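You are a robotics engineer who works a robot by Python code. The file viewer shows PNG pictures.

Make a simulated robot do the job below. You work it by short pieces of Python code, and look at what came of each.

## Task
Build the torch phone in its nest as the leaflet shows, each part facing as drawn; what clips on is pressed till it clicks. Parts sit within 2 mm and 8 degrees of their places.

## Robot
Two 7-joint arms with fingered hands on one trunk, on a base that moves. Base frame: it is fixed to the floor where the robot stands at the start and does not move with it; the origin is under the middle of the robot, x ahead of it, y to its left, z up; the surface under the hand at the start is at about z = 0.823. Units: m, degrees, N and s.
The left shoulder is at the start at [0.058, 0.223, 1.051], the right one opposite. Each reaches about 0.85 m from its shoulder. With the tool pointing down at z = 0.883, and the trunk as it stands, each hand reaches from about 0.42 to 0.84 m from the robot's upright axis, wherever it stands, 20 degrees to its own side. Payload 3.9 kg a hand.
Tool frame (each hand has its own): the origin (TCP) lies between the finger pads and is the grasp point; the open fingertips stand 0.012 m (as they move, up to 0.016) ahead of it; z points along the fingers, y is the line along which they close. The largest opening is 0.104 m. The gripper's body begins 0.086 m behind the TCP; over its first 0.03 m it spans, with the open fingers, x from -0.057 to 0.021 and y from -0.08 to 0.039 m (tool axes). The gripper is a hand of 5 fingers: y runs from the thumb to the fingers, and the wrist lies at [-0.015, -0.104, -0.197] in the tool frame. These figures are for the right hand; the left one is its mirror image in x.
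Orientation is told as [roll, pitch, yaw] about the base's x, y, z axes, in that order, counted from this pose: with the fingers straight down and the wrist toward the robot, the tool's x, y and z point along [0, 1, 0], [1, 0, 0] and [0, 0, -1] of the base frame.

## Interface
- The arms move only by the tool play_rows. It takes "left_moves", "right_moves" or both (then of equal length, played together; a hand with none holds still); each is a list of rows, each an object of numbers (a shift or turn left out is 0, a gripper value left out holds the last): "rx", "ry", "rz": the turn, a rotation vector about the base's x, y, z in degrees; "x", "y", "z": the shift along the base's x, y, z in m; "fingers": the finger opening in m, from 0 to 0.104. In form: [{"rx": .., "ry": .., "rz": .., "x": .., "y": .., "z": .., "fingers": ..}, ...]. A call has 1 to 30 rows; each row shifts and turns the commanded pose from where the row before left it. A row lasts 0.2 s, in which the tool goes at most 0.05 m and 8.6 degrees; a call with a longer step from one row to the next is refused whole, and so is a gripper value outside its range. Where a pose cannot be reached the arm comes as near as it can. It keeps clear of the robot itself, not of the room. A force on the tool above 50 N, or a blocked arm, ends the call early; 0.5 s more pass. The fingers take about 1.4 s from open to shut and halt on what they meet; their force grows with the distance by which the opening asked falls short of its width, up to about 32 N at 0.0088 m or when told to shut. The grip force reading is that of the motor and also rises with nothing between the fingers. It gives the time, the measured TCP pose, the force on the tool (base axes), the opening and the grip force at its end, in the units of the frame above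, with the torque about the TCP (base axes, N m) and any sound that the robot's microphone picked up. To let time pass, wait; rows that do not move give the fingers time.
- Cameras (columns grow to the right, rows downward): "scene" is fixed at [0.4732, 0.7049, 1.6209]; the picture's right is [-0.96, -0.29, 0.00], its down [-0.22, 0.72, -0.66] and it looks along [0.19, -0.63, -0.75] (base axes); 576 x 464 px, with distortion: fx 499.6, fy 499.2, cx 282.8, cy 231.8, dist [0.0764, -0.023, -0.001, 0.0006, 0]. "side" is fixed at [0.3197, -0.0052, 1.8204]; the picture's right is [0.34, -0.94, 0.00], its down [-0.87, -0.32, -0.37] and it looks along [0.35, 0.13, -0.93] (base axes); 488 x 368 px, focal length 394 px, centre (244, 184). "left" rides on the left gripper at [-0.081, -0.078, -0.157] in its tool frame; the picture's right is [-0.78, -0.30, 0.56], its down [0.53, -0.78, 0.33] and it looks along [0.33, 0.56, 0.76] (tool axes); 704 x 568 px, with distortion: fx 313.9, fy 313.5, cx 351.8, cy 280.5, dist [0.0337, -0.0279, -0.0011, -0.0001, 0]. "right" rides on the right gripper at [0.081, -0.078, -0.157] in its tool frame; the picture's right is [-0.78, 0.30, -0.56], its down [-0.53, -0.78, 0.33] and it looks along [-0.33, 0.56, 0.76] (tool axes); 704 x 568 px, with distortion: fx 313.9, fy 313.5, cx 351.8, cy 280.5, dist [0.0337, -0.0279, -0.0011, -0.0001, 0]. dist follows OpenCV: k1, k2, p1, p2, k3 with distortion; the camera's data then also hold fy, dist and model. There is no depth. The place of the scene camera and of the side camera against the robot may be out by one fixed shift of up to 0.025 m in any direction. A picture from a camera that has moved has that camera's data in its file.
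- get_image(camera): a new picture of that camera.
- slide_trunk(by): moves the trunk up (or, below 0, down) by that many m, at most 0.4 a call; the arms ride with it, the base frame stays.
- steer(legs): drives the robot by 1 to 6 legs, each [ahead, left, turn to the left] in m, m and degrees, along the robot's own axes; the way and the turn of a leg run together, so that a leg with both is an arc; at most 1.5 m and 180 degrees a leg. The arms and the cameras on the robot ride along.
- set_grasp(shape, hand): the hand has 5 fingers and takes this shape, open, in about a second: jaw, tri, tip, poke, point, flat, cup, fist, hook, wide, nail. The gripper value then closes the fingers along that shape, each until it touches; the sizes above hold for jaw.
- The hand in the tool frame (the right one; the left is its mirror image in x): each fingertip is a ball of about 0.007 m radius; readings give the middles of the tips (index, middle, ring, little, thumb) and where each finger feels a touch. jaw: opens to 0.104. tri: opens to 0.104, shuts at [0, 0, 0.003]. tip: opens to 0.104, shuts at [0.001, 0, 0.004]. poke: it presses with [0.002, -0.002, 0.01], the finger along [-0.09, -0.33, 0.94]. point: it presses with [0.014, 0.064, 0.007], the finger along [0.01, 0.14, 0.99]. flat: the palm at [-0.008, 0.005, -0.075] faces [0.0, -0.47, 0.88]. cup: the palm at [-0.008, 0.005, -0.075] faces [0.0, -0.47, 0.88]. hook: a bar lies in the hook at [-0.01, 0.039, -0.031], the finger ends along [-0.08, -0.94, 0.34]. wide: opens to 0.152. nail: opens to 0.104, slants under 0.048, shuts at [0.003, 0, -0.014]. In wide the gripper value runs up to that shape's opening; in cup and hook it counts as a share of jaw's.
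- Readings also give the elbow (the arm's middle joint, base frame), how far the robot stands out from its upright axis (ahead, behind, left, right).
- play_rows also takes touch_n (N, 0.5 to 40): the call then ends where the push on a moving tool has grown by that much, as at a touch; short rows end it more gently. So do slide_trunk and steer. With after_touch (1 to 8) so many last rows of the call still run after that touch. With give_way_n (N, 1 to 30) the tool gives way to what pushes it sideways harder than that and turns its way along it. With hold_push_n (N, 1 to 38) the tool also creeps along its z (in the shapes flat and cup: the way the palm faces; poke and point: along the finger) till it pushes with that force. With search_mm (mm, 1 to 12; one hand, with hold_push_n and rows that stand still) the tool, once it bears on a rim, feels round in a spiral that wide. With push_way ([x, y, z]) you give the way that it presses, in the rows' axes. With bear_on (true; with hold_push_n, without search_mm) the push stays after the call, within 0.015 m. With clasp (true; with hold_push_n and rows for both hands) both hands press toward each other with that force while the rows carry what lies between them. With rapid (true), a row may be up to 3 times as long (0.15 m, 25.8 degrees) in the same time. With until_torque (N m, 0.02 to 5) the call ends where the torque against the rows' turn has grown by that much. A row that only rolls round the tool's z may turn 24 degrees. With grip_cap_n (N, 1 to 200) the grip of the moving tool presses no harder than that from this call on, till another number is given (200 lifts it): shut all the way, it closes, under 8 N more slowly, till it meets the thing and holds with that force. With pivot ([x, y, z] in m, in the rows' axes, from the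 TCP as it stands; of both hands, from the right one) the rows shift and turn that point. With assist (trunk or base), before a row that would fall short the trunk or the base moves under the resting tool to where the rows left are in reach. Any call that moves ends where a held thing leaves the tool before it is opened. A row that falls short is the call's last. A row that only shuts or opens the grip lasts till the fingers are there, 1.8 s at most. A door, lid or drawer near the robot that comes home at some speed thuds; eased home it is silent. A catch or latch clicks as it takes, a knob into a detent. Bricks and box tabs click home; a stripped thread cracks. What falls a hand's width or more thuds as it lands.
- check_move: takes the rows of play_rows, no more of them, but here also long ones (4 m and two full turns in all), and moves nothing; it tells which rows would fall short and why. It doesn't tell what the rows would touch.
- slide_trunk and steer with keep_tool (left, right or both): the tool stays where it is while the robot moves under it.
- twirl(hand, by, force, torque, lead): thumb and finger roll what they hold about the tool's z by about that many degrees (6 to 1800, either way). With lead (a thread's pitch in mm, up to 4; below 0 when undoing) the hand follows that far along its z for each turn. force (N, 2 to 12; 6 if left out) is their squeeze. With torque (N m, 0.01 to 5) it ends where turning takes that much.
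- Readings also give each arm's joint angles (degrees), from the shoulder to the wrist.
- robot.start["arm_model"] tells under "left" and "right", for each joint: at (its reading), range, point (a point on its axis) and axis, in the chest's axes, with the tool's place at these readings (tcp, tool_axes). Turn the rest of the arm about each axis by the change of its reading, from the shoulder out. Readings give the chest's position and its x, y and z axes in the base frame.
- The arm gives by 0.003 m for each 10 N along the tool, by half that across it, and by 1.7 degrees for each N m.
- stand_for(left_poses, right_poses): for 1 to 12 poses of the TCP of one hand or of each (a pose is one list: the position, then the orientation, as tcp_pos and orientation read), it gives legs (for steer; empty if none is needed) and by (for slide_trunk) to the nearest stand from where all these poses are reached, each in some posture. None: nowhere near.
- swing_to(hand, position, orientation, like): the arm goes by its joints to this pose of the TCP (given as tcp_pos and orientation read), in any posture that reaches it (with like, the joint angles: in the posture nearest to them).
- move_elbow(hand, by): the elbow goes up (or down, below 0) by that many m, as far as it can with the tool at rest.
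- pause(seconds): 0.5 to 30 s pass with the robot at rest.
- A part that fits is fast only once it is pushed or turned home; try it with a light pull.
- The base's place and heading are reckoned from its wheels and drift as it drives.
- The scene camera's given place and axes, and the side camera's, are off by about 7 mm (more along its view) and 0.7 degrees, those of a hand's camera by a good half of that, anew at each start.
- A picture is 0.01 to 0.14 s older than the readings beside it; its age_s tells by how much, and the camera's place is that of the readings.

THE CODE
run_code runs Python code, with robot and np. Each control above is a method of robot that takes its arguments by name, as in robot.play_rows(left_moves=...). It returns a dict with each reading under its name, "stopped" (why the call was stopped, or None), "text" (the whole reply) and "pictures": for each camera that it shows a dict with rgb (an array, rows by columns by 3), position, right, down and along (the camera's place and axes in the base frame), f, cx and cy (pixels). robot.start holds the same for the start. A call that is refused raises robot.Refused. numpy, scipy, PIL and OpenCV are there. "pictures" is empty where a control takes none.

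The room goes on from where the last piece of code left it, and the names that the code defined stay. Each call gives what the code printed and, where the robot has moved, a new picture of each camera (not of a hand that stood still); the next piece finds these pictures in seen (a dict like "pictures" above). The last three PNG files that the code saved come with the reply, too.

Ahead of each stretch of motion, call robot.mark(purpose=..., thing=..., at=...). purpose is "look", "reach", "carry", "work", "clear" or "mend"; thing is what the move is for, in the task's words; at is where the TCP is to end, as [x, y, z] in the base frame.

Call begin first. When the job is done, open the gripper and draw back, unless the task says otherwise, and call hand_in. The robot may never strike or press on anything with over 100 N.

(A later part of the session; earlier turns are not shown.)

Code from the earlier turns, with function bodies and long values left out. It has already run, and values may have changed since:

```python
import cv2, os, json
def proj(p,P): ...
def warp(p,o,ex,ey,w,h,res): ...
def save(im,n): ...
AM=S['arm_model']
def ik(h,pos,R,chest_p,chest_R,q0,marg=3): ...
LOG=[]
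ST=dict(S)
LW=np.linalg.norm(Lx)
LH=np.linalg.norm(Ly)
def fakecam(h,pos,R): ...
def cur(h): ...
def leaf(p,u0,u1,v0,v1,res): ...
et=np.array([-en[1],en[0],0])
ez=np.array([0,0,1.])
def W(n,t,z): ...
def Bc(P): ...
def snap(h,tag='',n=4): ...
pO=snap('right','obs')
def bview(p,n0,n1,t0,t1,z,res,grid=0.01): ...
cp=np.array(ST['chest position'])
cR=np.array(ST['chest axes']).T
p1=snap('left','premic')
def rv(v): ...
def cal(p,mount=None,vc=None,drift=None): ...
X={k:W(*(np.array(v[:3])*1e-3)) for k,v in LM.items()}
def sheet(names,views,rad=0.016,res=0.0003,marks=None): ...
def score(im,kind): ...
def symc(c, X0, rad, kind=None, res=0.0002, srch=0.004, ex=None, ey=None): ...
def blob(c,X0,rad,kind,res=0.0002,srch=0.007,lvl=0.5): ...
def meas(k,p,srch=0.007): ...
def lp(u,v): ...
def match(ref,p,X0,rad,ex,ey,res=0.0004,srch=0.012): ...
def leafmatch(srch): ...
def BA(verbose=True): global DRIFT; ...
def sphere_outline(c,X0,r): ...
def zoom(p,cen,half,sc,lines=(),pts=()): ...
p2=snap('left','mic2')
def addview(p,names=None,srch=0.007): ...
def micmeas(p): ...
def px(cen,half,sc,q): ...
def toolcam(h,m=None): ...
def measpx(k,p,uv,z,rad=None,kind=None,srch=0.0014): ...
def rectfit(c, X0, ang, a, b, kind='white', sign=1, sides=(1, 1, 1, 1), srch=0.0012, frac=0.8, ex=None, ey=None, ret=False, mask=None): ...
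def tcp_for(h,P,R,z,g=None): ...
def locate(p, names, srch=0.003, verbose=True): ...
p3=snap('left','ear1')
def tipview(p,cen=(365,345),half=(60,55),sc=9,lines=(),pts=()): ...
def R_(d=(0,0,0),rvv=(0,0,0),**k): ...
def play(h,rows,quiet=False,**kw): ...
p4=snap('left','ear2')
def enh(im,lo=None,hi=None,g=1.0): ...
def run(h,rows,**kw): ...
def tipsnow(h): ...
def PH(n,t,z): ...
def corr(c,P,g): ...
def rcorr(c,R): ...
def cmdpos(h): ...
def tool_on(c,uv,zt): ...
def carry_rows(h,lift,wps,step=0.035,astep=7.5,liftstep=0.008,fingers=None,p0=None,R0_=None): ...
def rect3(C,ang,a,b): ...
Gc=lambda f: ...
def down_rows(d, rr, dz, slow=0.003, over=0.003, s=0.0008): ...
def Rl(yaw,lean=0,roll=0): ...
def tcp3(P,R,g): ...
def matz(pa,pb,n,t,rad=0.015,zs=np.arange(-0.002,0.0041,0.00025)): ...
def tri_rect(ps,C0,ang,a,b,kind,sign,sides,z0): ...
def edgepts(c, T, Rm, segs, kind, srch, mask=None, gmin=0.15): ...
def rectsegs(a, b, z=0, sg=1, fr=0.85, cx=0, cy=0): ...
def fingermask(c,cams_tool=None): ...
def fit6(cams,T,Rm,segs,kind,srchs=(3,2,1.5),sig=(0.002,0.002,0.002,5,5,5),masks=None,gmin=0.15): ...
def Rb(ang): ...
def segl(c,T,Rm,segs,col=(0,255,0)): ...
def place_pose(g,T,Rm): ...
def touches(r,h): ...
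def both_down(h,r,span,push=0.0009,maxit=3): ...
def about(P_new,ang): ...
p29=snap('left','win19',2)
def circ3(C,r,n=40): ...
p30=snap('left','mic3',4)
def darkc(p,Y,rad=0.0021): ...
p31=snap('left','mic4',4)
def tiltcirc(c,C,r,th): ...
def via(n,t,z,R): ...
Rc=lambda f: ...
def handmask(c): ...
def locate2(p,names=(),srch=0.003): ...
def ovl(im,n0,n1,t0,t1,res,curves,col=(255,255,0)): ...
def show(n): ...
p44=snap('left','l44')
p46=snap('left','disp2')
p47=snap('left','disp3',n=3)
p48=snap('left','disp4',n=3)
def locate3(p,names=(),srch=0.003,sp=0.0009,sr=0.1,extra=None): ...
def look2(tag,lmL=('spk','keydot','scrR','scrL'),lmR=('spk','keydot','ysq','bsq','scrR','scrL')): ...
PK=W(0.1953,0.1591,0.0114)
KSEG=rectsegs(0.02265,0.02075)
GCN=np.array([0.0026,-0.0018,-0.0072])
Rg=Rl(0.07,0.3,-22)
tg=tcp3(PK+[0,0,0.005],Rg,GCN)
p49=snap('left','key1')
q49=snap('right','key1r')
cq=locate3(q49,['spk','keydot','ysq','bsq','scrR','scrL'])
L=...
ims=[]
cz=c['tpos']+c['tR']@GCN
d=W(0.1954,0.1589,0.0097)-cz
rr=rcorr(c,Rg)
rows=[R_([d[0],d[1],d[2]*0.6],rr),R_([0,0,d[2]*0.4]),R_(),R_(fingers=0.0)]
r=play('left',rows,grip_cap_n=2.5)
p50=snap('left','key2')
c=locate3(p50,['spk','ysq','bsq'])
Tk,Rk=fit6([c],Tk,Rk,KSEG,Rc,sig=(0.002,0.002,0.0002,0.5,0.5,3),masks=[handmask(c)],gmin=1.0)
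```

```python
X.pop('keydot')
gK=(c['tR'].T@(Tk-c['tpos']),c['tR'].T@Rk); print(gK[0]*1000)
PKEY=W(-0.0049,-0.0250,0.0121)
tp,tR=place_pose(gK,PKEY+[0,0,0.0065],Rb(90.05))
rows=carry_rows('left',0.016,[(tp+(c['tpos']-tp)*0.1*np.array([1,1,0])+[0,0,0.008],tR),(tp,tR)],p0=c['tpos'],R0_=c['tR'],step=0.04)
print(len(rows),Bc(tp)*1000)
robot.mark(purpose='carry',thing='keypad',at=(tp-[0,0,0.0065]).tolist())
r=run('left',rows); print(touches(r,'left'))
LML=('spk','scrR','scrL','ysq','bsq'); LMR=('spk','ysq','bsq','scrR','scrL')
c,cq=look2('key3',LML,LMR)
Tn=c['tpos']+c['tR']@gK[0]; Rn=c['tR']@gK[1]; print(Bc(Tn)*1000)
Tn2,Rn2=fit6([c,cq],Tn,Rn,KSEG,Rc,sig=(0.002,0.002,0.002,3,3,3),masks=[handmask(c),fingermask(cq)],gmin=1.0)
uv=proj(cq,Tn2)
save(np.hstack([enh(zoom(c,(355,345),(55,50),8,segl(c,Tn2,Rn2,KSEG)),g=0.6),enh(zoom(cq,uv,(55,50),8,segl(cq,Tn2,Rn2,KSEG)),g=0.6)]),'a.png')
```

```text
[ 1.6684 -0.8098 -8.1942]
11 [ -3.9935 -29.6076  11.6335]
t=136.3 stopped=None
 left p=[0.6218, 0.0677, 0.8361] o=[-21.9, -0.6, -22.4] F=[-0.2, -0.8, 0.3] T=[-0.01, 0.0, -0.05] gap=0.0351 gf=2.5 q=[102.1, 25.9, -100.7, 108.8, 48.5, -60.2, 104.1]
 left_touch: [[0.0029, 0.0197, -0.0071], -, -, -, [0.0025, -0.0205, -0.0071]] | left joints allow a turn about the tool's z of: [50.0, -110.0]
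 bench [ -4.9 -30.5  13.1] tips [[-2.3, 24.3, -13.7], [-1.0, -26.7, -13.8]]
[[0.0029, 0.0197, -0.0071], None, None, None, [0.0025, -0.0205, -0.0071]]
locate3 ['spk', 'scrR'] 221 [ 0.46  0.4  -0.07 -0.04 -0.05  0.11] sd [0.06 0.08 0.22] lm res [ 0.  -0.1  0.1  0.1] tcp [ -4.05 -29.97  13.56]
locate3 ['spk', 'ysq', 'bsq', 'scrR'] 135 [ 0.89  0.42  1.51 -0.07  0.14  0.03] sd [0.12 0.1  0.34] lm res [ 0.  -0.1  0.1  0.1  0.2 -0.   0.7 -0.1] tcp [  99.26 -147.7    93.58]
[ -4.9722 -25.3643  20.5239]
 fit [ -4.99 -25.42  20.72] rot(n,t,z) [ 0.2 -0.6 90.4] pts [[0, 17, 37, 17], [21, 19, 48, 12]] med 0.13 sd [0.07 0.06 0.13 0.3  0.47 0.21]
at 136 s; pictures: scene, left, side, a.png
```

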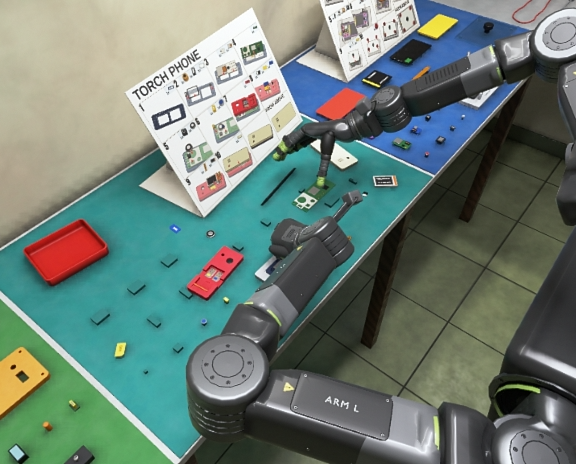

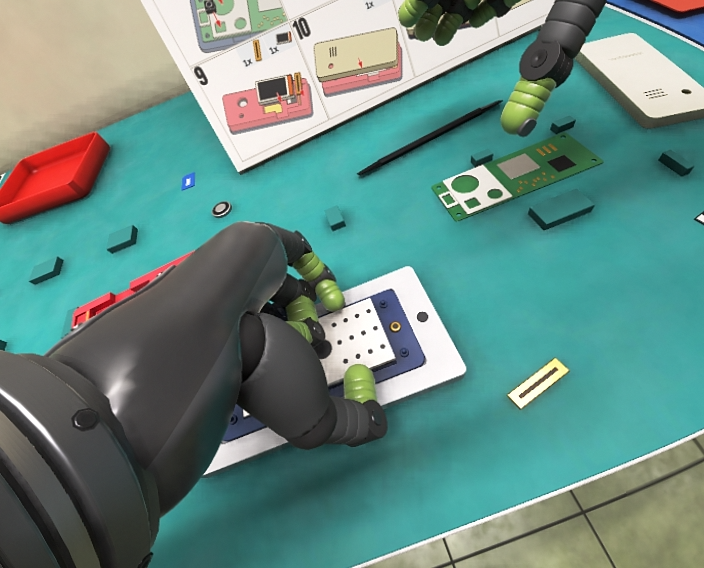

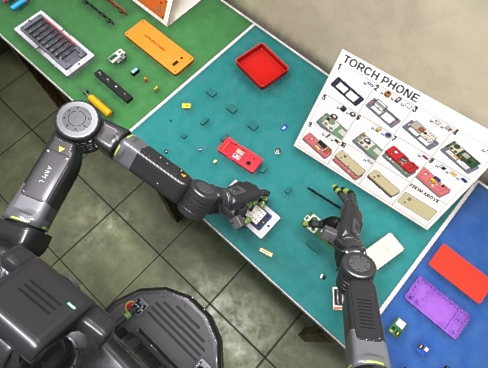

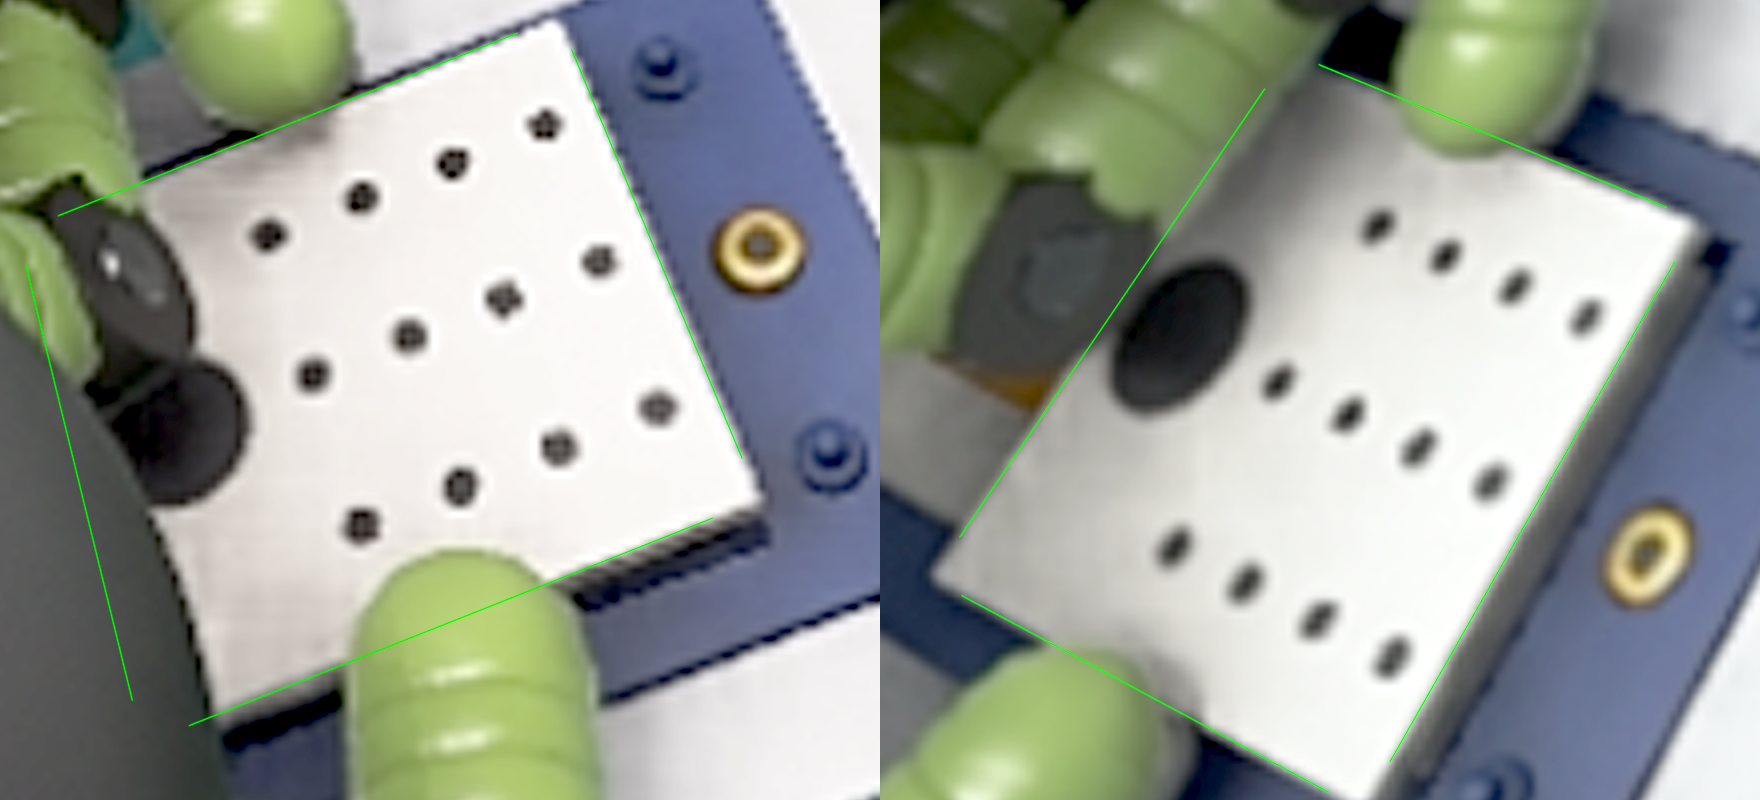

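```python
d=W(-0.00485,-0.0251,0)-Tn2; d[2]=0
rows=[R_(d+[0,0,-0.0025],[0,0,-0.3]),R_([0,0,-0.002])]+[R_([0,0,-0.0007])]*7
r=play('left',rows,touch_n=2.0); print(touches(r,'left'))
gK2=(c['tR'].T@(Tn2-c['tpos']),c['tR'].T@Rn2)
c,cq=look2('key4',LML,LMR)
Tn=c['tpos']+c['tR']@gK2[0]; Rn=c['tR']@gK2[1]; print(Bc(Tn)*1000)
Tn2,Rn2=fit6([c,cq],Tn,Rn,KSEG,Rc,sig=(0.002,0.002,0.002,3,3,3),masks=[handmask(c),fingermask(cq)],gmin=1.0)
uv=proj(cq,Tn2)
save(np.hstack([enh(zoom(c,(355,345),(55,50),8,segl(c,Tn2,Rn2,KSEG)),g=0.6),enh(zoom(cq,uv,(55,50),8,segl(cq,Tn2,Rn2,KSEG)),g=0.6)]),'a.png')
```

```text
t=137.8 stopped=stopped in row 5 (left hand): the force on the tool changed by as much as was asked; the commanded pose now lies on the row's line, as far along as the tool got
 left p=[0.6217, 0.0688, 0.8313] o=[-22.2, -0.9, -22.8] F=[-0.8, 0.0, 0.2] T=[0.01, 0.02, -0.01] gap=0.0351 gf=2.0 q=[101.1, 26.2, -100.9, 108.7, 47.3, -59.3, 103.9]
 left_touch: [[0.0036, 0.0204, -0.0077], -, -, -, [0.003, -0.0229, -0.0071]] | left joints allow a turn about the tool's z of: [50.0, -110.0] | stopped in row 5 (left hand): the force on the tool changed by as much as was asked; the commanded pose now lies on the row's line, as far along as the tool got
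 bench [ -5.4 -29.5   8.3] tips [[-2.3, 24.3, -13.7], [-2.1, -26.9, -14.6]]
[[0.0036, 0.0204, -0.0077], None, None, None, [0.003, -0.0229, -0.0071]]
locate3 ['spk', 'scrR', 'ysq'] 219 [ 0.66 -0.83 -0.11 -0.07  0.06  0.08] sd [0.06 0.07 0.19] lm res [ 0.1 -0.2  0.2  0.1 -0.1  2.3] tcp [ -4.08 -29.92   7.45]
locate3 ['spk', 'ysq', 'bsq', 'scrR'] 126 [ 0.92  0.42  1.25 -0.03  0.14  0.01] sd [0.12 0.11 0.35] lm res [-0.  -0.1  0.1  0.1  0.2  0.   0.7 -0.1] tcp [  99.41 -147.83   93.53]
[ -4.9981 -25.3219  14.5892]
 fit [ -4.78 -25.41  14.95] rot(n,t,z) [ 0.7 -0.2 90.2] pts [[0, 17, 36, 16], [19, 19, 47, 12]] med 0.15 sd [0.09 0.07 0.15 0.3  0.54 0.25]
at 138 s; pictures: scene, left, side, a.png
```

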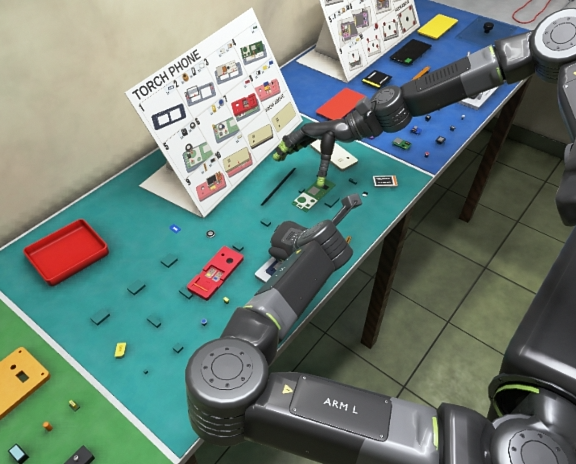

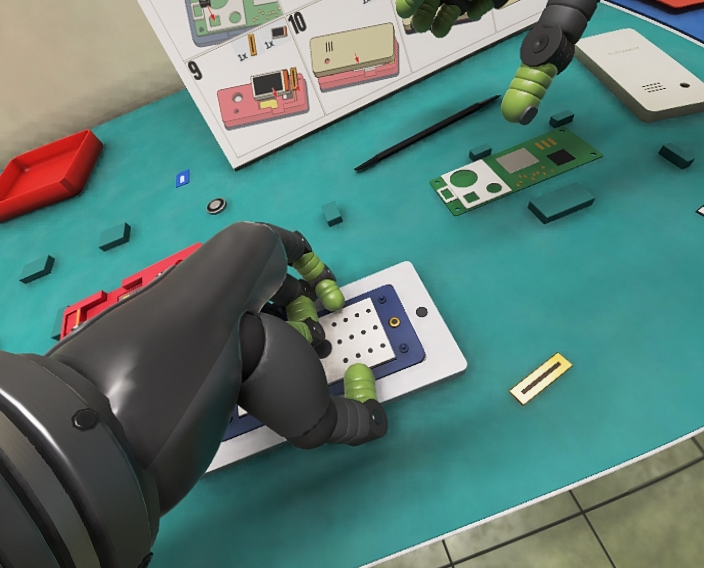

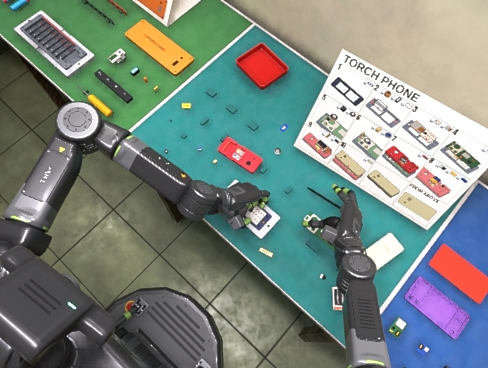

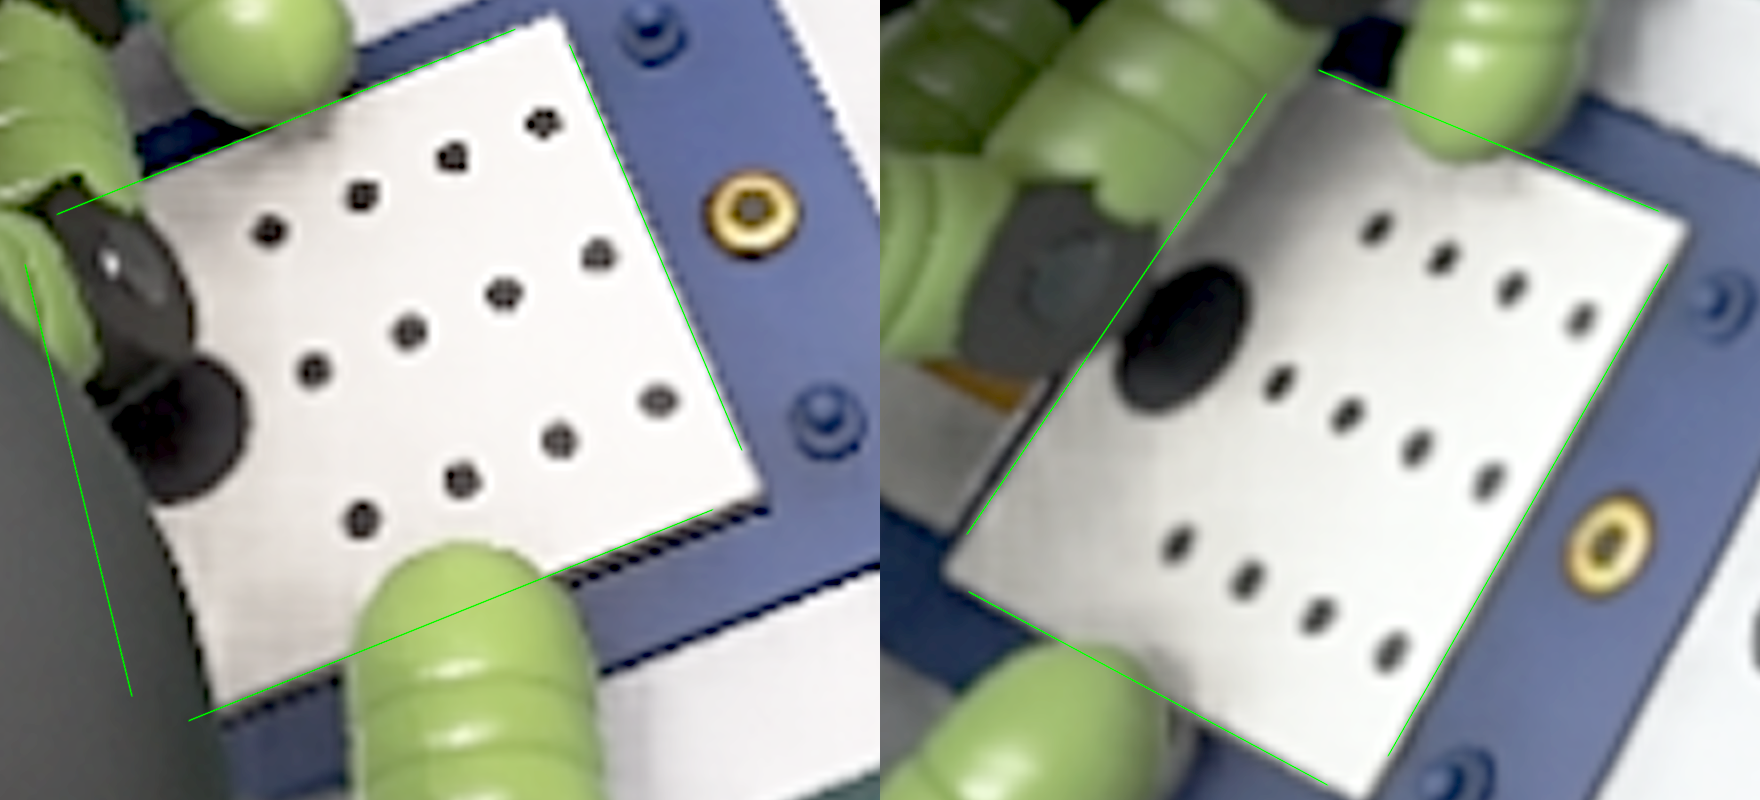

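```python
r=play('left',[R_(et*0.00035),R_()],quiet=True)
robot.mark(purpose='clear',thing='keypad',at=(cur('left')[0]+[0,0,0.012]).tolist())
r=play('left',[R_(fingers=0.041)]); print(touches(r,'left'))
c,cq=look2('key5',('spk','scrR'),LMR)
Tn2,Rn2=fit6([c,cq],Tn2-[0,0,0.002],Rb(90.1),KSEG,Rc,sig=(0.002,0.002,0.002,3,3,3),masks=[handmask(c),fingermask(cq)],gmin=1.0)
save(np.hstack([enh(zoom(c,(355,345),(55,50),8,segl(c,Tn2,Rn2,KSEG)),g=0.6),enh(zoom(cq,uv,(55,50),8,segl(cq,Tn2,Rn2,KSEG)),g=0.6)]),'a.png')
```

```text
t=139.5 stopped=None
 left p=[0.6227, 0.0677, 0.831] o=[-22.2, -0.9, -22.8] F=[0.6, -0.3, 0.5] T=[0.03, 0.0, 0.02] gap=0.0412 gf=0.0 q=[101.1, 26.1, -100.8, 108.8, 47.2, -59.4, 104.1]
 left_touch: [-, -, -, -, [0.0027, -0.0253, -0.007]] | left joints allow a turn about the tool's z of: [50.0, -110.0]
 bench [ -4.1 -30.2   8. ] tips [[-2.2, 27.7, -13.1], [-1.1, -30.0, -14.6]]
[None, None, None, None, [0.0027, -0.0253, -0.007]]
locate3 ['spk', 'scrR'] 214 [-0.05 -0.01 -0.31 -0.05 -0.    0.06] sd [0.06 0.08 0.22] lm res [ 0.1 -0.   0.1  0.1] tcp [ -4.47 -30.47   7.6 ]
locate3 ['spk', 'ysq', 'bsq', 'scrR'] 125 [ 0.92  0.4   1.37 -0.04  0.16  0.  ] sd [0.12 0.11 0.35] lm res [-0.  -0.1  0.2  0.   0.1  0.   0.7 -0.1] tcp [  99.43 -147.85   93.75]
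 fit [ -5.24 -25.65  12.8 ] rot(n,t,z) [ 1.3  0.  90.1] pts [[0, 20, 36, 30], [27, 33, 46, 19]] med 0.14 sd [0.06 0.06 0.11 0.28 0.34 0.2 ]
at 140 s; pictures: scene, left, side, a.png
```

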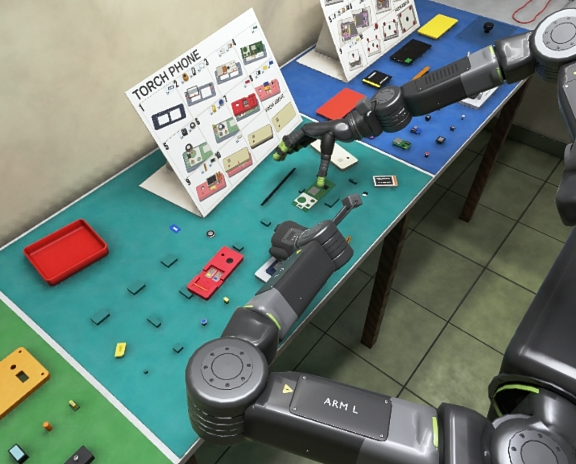

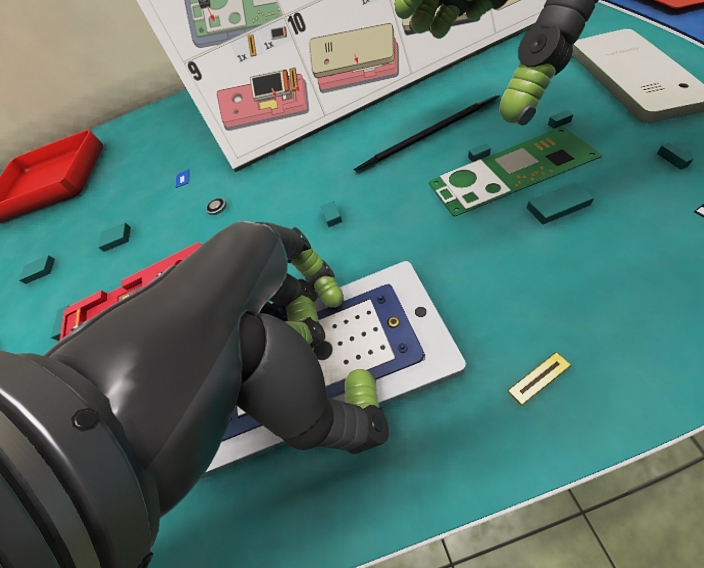

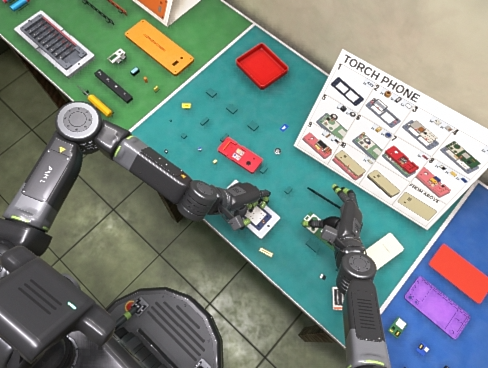

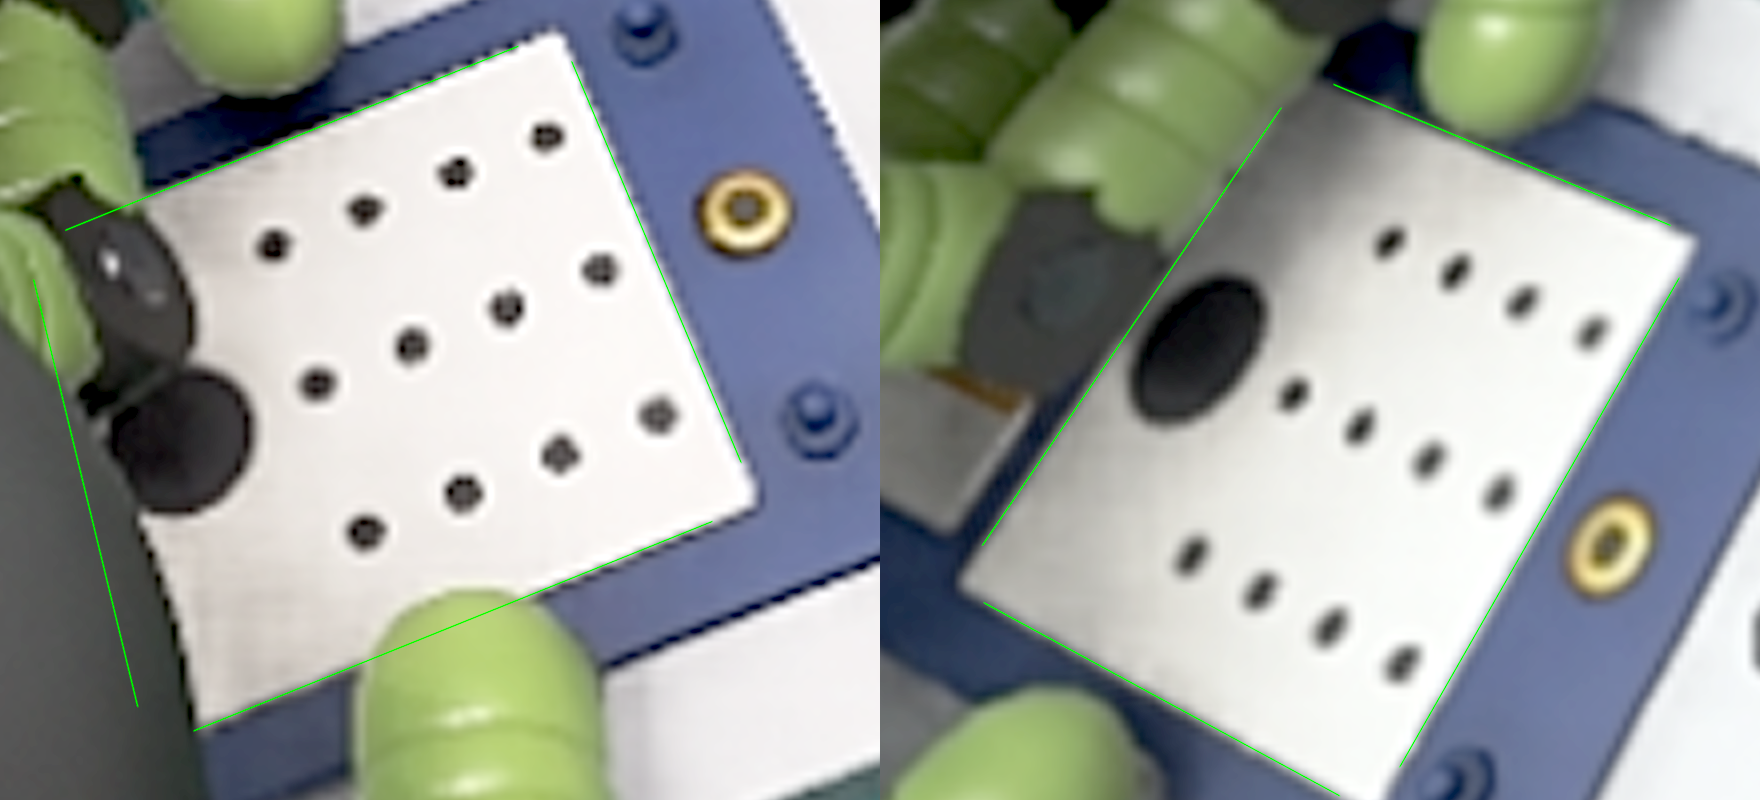

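```python
box=(0.03,0.125,-0.26,-0.11)
ims=[bview(cc,*box,0.0015,0.000167) for cc in (c,cq,cal(p46),cal(p44))]
save(np.vstack([np.hstack(ims[:2]),np.hstack(ims[2:])]),'a.png')
save(np.hstack([zoom(c,(515,175),(100,60),5),zoom(cal(p46),(640,300),(80,60),5)]),'b.png')
print(LW,LH)
save(leaf(pO,LW*0.48,LW,LH*0.08,LH*0.42,0.00015),'c.png')
```

```text
0.419546076134672 0.30136164693509493
at 140 s; pictures: a.png, b.png, c.png
```

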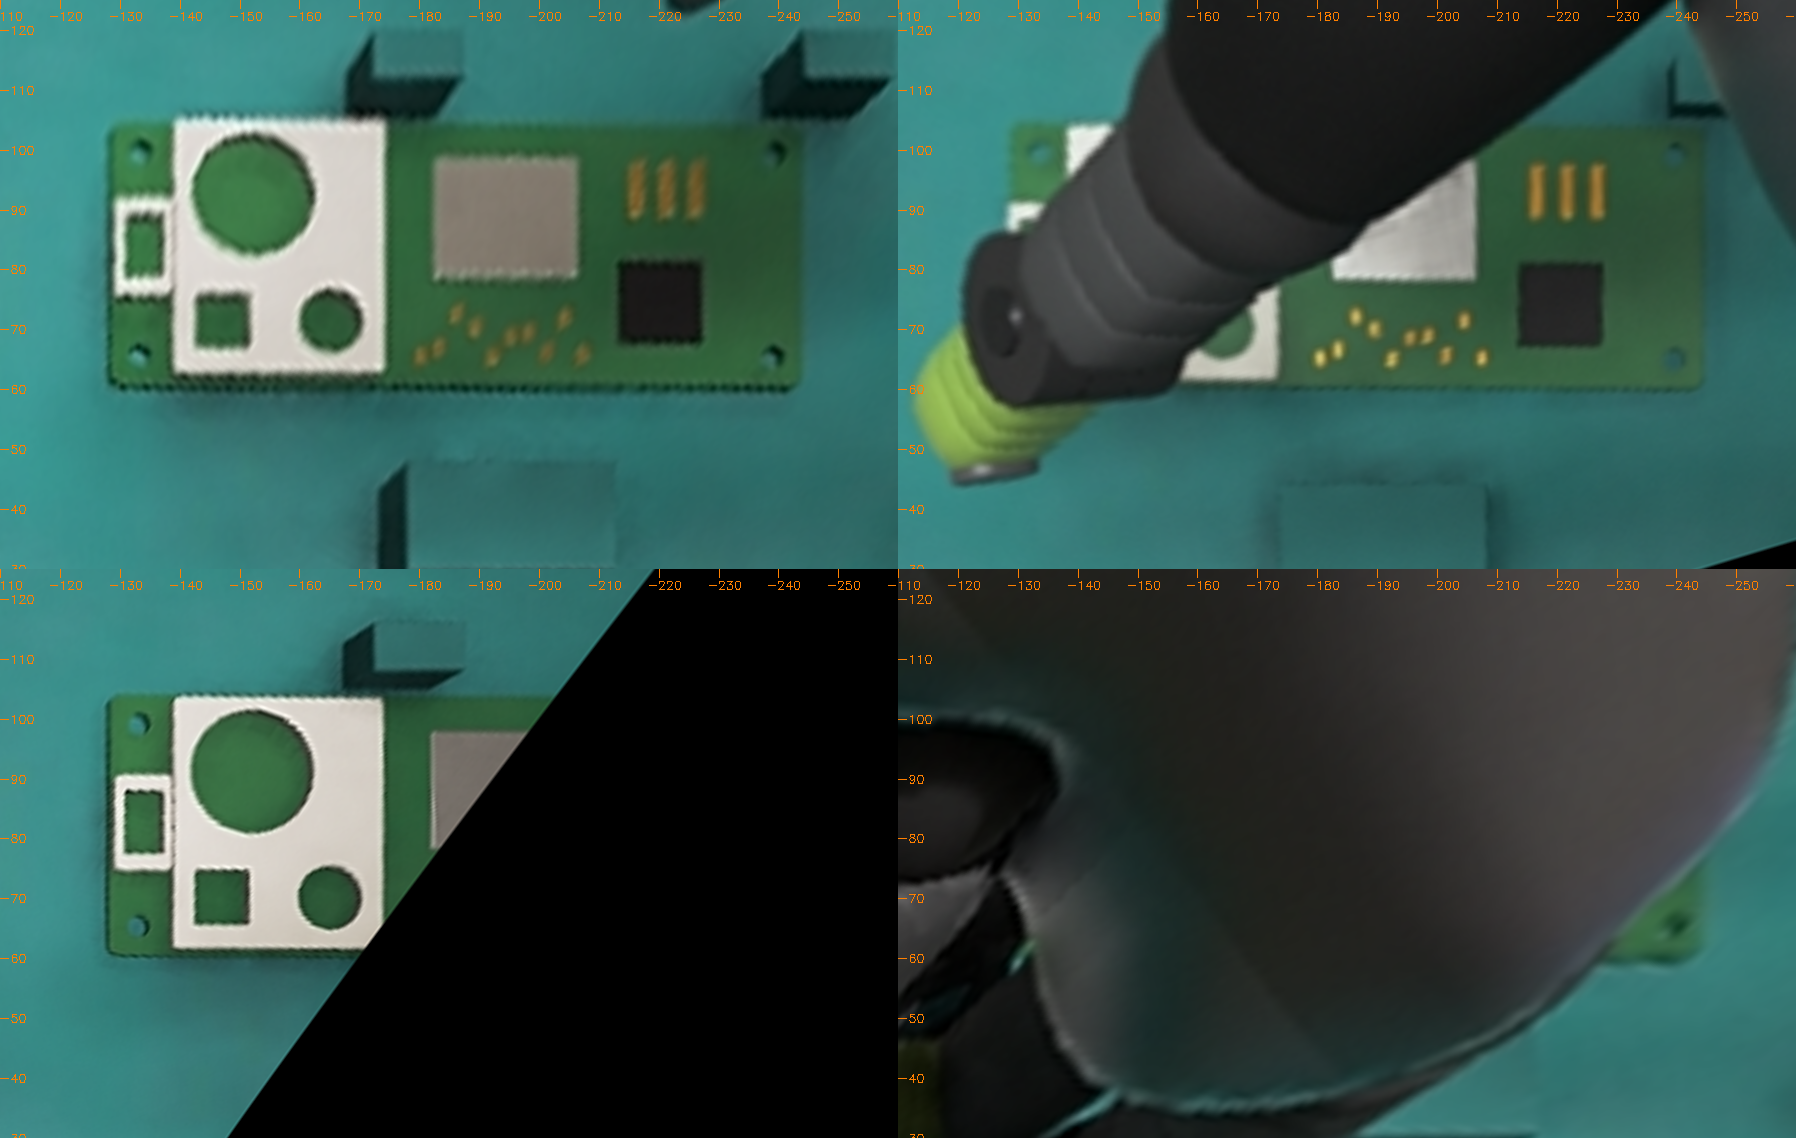

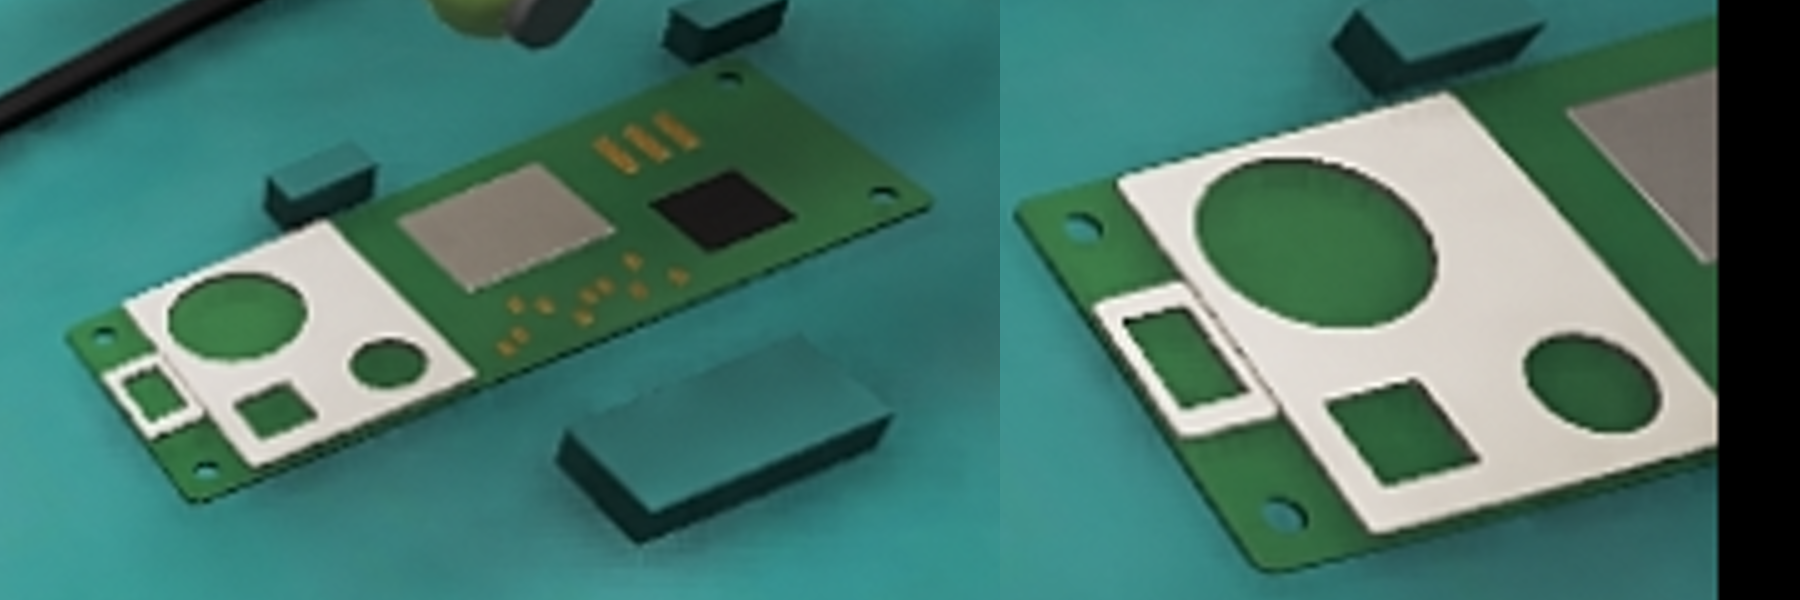

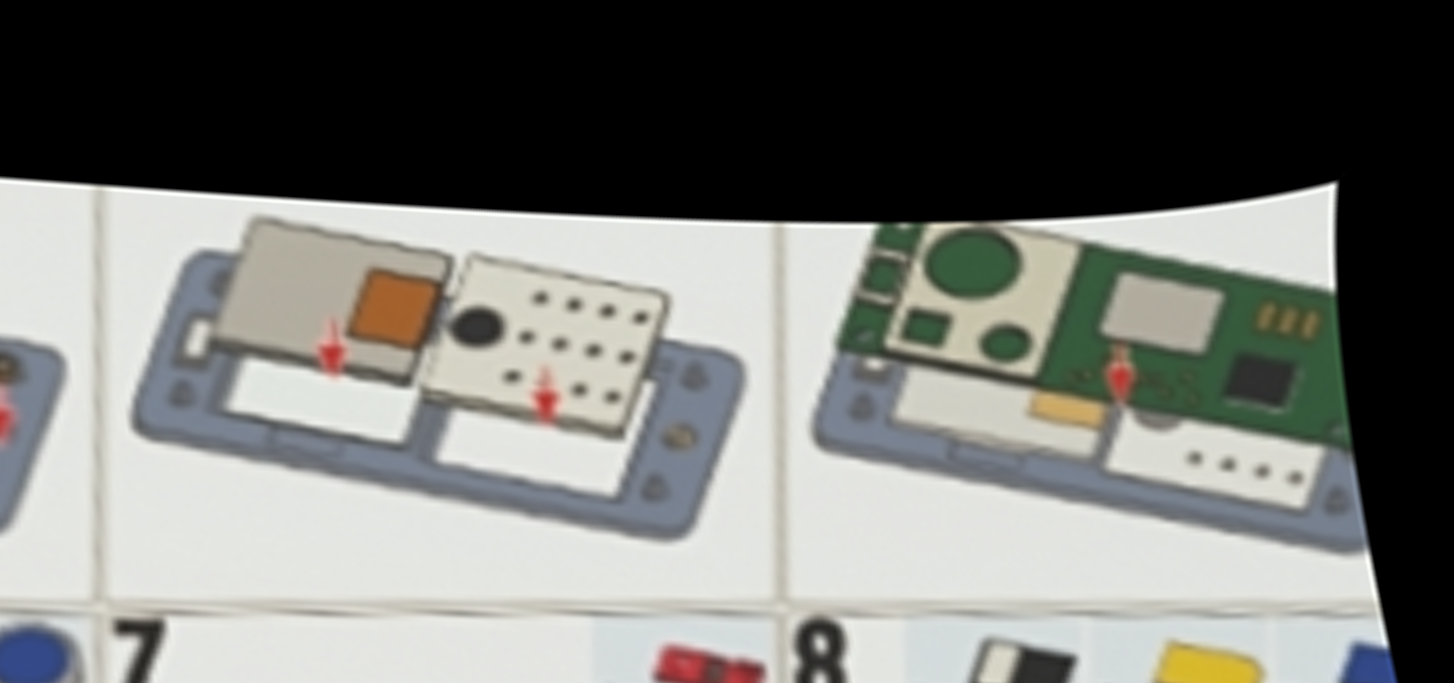

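```python
box=(-0.10,0.22,-0.42,-0.08)
ims=[bview(cc,*box,0.002,0.0004,0.02) for cc in (cal(p44),c)]
save(np.hstack(ims),'a.png')
print(ST['right_joint angles'],ST['left_joint angles']); print(np.array(AM['right']['range']))
print(ST['chest position'],ST['chest axes'],cp,cR)
```

```text
[133.8, 40.6, -146.3, 94.4, -155.2, -5.6, -37.9] [101.1, 26.1, -100.8, 108.8, 47.2, -59.4, 104.1]
[[ -66.  170.]
 [ -23.  147.]
 [-147.  147.]
 [   2.  144.]
 [-164.  164.]
 [-115.  115.]
 [-172.  172.]]
[0.1633, 0.2856, 1.0606] [[0.9161, -0.3659, -0.164], [0.3711, 0.9286, 0.0008], [0.152, -0.0616, 0.9865]] [0.1667 0.2867 1.0538] [[ 0.9148  0.3711  0.1594]
 [-0.3657  0.9286 -0.0633]
 [-0.1716 -0.0004  0.9852]]
at 140 s; pictures: a.png
```

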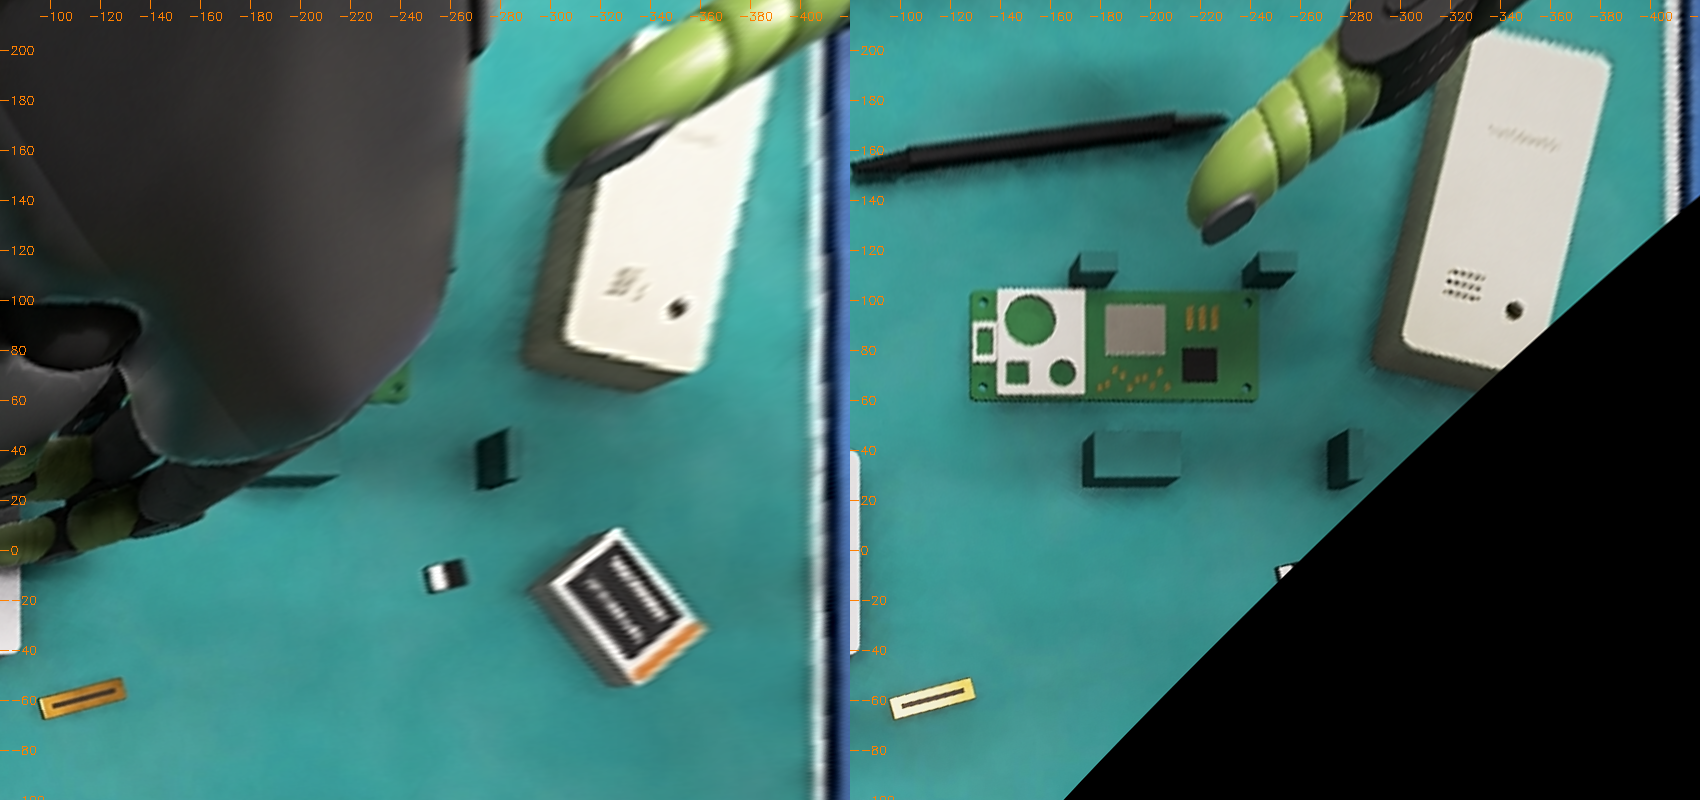

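```python
cp=np.array(ST['chest position']); cR=np.array(ST['chest axes']).T
PA=[115,16,-111,101,-117,70,-86]; PB=[121,13,-118,101,67,-63,97]
def reach(h,q0,poses):
    q=np.array(q0,float); out=[]
    for nm_,P,R in poses:
        q,e=ik(h,P,R,cp,cR,q); rg=np.array(AM[h]['range']); mg=np.minimum(q-rg[:,0],rg[:,1]-q).min()
        out.append('%s e=%.0f m=%.0f %s'%(nm_,e,mg,np.round(q).astype(int).tolist()))
    print('\n'.join(out)); return q
poses=[('board',W(0.082,-0.19,0),Rl(0,0,22)),('nest',W(-0.005,-0.005,0.01),Rl(0,0,22)),('card',W(-0.011,-0.258,0),Rl(12,0,22)),('ant',W(-0.06,-0.113,0),Rl(14,0,22)),('ant45',W(-0.03,-0.08,0.03),Rl(50,0,22)),('antput',W(-0.005,-0.055,0.02),Rl(90,0,22)),('obs',W(0,-0.2,0.03),Rl(30,0,0)),('batt',W(-0.025,-0.33,0),Rl(-48,0,0)),('nest',W(-0.005,-0.03,0.02),Rl(0,0,0)),('c40',W(0.1,-0.25,0.03),Rl(40,0,0)),('cover',W(0.135,-0.33,0),Rl(78,0,0))]
for q0 in (PA,PB,ST['right_joint angles']):
    reach('right',q0,poses); print()
```

```text
board e=0 m=36 [107, 51, -111, 95, -107, 36, -116]
nest e=0 m=33 [104, 32, -103, 111, -131, 57, -77]
card e=0 m=24 [98, 71, -99, 108, -92, 39, -148]
ant e=0 m=21 [93, 58, -93, 123, -121, 48, -110]
ant45 e=9 m=3 [76, 42, -62, 101, -90, 66, -169]
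antput e=128 m=3 [97, 35, -88, 103, -90, 58, -169]
obs e=0 m=20 [97, 59, -88, 111, -108, 57, -152]
batt e=0 m=19 [95, 61, -91, 116, -130, 96, -76]
nest e=0 m=30 [98, 25, -91, 107, -129, 85, -95]
c40 e=36 m=3 [118, 49, -120, 91, -90, 37, -169]
cover e=143 m=3 [123, 49, -144, 91, -120, 4, -169]

board e=0 m=26 [114, 48, -121, 95, 76, -31, 67]
nest e=0 m=33 [106, 31, -106, 111, 50, -56, 105]
card e=0 m=36 [101, 71, -102, 108, 88, -38, 32]
ant e=0 m=21 [95, 58, -96, 123, 58, -47, 71]
ant45 e=0 m=45 [88, 45, -78, 99, 101, -56, 5]
antput e=0 m=29 [88, 23, -74, 63, 116, -86, -44]
obs e=0 m=33 [78, 56, -64, 111, 67, -68, 24]
batt e=0 m=11 [73, 58, -64, 116, 42, -104, 95]
nest e=0 m=22 [88, 24, -79, 107, 45, -93, 79]
c40 e=0 m=45 [77, 45, -53, 79, 78, -70, -13]
cover e=2 m=5 [94, 23, -60, 7, 99, -91, -94]

board e=0 m=3 [128, 39, -144, 95, -99, 16, -106]
nest e=0 m=23 [121, 25, -124, 111, -129, 44, -62]
card e=0 m=24 [115, 70, -119, 108, -88, 32, -148]
ant e=0 m=21 [106, 56, -109, 123, -122, 42, -104]
ant45 e=9 m=3 [76, 42, -62, 101, -90, 66, -169]
antput e=128 m=3 [97, 35, -88, 103, -90, 58, -169]
obs e=0 m=20 [97, 59, -88, 111, -108, 57, -152]
batt e=0 m=19 [95, 61, -91, 116, -130, 96, -76]
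nest e=0 m=30 [98, 25, -91, 107, -129, 85, -95]
c40 e=36 m=3 [118, 49, -120, 91, -90, 37, -169]
cover e=143 m=3 [123, 49, -144, 91, -120, 4, -169]
at 140 s; pictures: none, as the robot has not moved
```

```python
def yr(h,P,q0,roll=0,lo=-220,hi=220):
    q0,e=ik(h,P,Rl(0,0,roll),cp,cR,np.array(q0,float)); res=[]
    for s in (-1,1):
        q=q0.copy(); last=0; ql=q
        for y in range(10,230,10):
            q,e=ik(h,P,Rl(s*y,0,roll),cp,cR,q)
            if e>2: break
            last=s*y; ql=q
        res.append((last,np.round(ql).astype(int).tolist()))
    return res
for nm_,P in (('nest',W(-0.005,-0.001,0.03)),('cover',W(0.135,-0.33,0.01)),('antput',W(-0.005,-0.055,0.015))):
    for roll in (0,22):
        print(nm_,roll,yr('right',P,PA,roll))
print(yr('left',W(0.135,-0.33,0.01),ST['left_joint angles']))
print(ik('left',W(0.135,-0.33,0.01),Rl(-102),cp,cR,np.array([101,26,-100,60,47,-59,150.])))
```

```text
nest 0 [(-140, [113, -20, -142, 33, -34, 112, -1]), (60, [108, 29, -103, 98, -90, 44, -169])]
nest 22 [(-130, [113, -19, -125, 48, -66, 112, 15]), (50, [86, 31, -75, 90, -86, 58, -169])]
cover 0 [(-110, [100, 9, -110, 20, -103, 103, -62]), (10, [108, 50, -109, 75, -93, 44, -160])]
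cover 22 [(-140, [96, 1, -97, 7, -120, 106, -30]), (0, [94, 55, -89, 71, -82, 44, -161])]
antput 0 [(-220, [111, 14, -119, 59, -30, 84, 73]), (50, [124, 31, -127, 104, -90, 28, -155])]
antput 22 [(-160, [111, -18, -143, 37, -40, 112, 27]), (40, [107, 41, -107, 98, -75, 36, -163])]
[(0, [93, -20, -90, 45, 46, -53, 76]), (0, [93, -20, -90, 45, 46, -53, 76])]
(array([ 51.5163, -20.    , -56.4365,  59.4804, 161.    ,  28.1367, 169.    ]), np.float64(249.6553339622516))
at 140 s; pictures: none, as the robot has not moved
```

```python
GS=lambda f:f[...,1]-f[...,2]
PB0=W(0.0825,-0.1862,0.0014); BSEG=rectsegs(0.058,0.022,fr=0.9)
Tb,Rbd=fit6([c,cq,cal(p46)],PB0,Rb(90),BSEG,GS,sig=(0.002,0.002,0.001,0.01,0.01,3),masks=[fingermask(c)*0,fingermask(cq)*0,fingermask(c)*0],gmin=0.1)
# holes
for cc in (c,cq,cal(p46)):
    out=[]
    for i,j in ((1,1),(1,-1),(-1,1),(-1,-1)):
        o=symc(cc,Tb+Rbd@np.array([0.053*i,0.017*j,0]),0.003,None,res=0.0001,srch=0.002)
        out.append(None if o is None else ((Bc(o[0])*1000).round(1).tolist(),round(o[1],2)))
    print(out)
PCAM=X['camlens']
for yaw in (-90,-60,0):
    print(yaw,ik('left',PCAM+[0,0,0.04],Rl(yaw),cp,cR,np.array(ST['left_joint angles'])))
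    fc=fakecam('left',PCAM+[0,0,0.04],Rl(yaw)); print(proj(fc,np.array([PH(0,63,12),PH(0,-63,12)])))
for p in (p1,p2,p3,p4,p29,p30,p31):
    cc=cal(p); print(p['tag'],proj(cc,PCAM).round(),np.linalg.norm(cc['position']-PCAM).round(3))
```

```text
fit [  82.35 -186.34    1.28] rot(n,t,z) [ 0.   0.3 89.8] pts [[26, 97, 30, 77], [17, 90, 42, 46], [54, 0, 0, 84]] med 0.22 sd [0.06 0.07 0.12 0.11 0.02 0.08]
[([65.5, -133.2, 1.0], np.float64(1.19)), ([101.3, -134.2, 1.0], np.float64(0.59)), ([66.2, -239.6, 1.5], np.float64(0.63)), ([100.2, -239.9, 1.5], np.float64(0.67))]
[([67.6, -132.7, 1.0], np.float64(2.17)), ([99.3, -133.7, 1.0], np.float64(0.94)), ([65.0, -239.6, 1.5], np.float64(1.5)), ([98.6, -239.4, 1.5], np.float64(1.57))]
[([65.4, -132.8, 1.0], np.float64(1.42)), ([99.1, -132.9, 1.0], np.float64(1.37)), None, None]
-90 (array([103.4283,  60.8114, -92.7872,  86.1049, 126.3314, -76.2134, -69.4858]), np.float64(0.01814346530206252))
[[293.5975 183.8113]
 [275.1927 126.2254]]
-60 (array([ 99.41  ,  69.0479, -87.0292, 100.225 , 110.4385, -61.1383, -34.1991]), np.float64(0.00623979615005485))
[[381.1162 117.1877]
 [393.1651  26.6519]]
0 (array([ 112.3075,   69.2282, -101.7472,  120.653 ,   63.6641,  -65.5116,   57.4686]), np.float64(0.0002757931132087195))
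[[   705.9507    102.8418]
 [-10000.     -10000.    ]]
premic [556. 425.] 0.231
mic2 [544. 429.] 0.175
ear1 [430. 294.] 0.174
ear2 [416. 284.] 0.161
win19 [111. 528.] 0.375
mic3 [531. 239.] 0.176
mic4 [522. 227.] 0.165
at 140 s; pictures: none, as the robot has not moved
```

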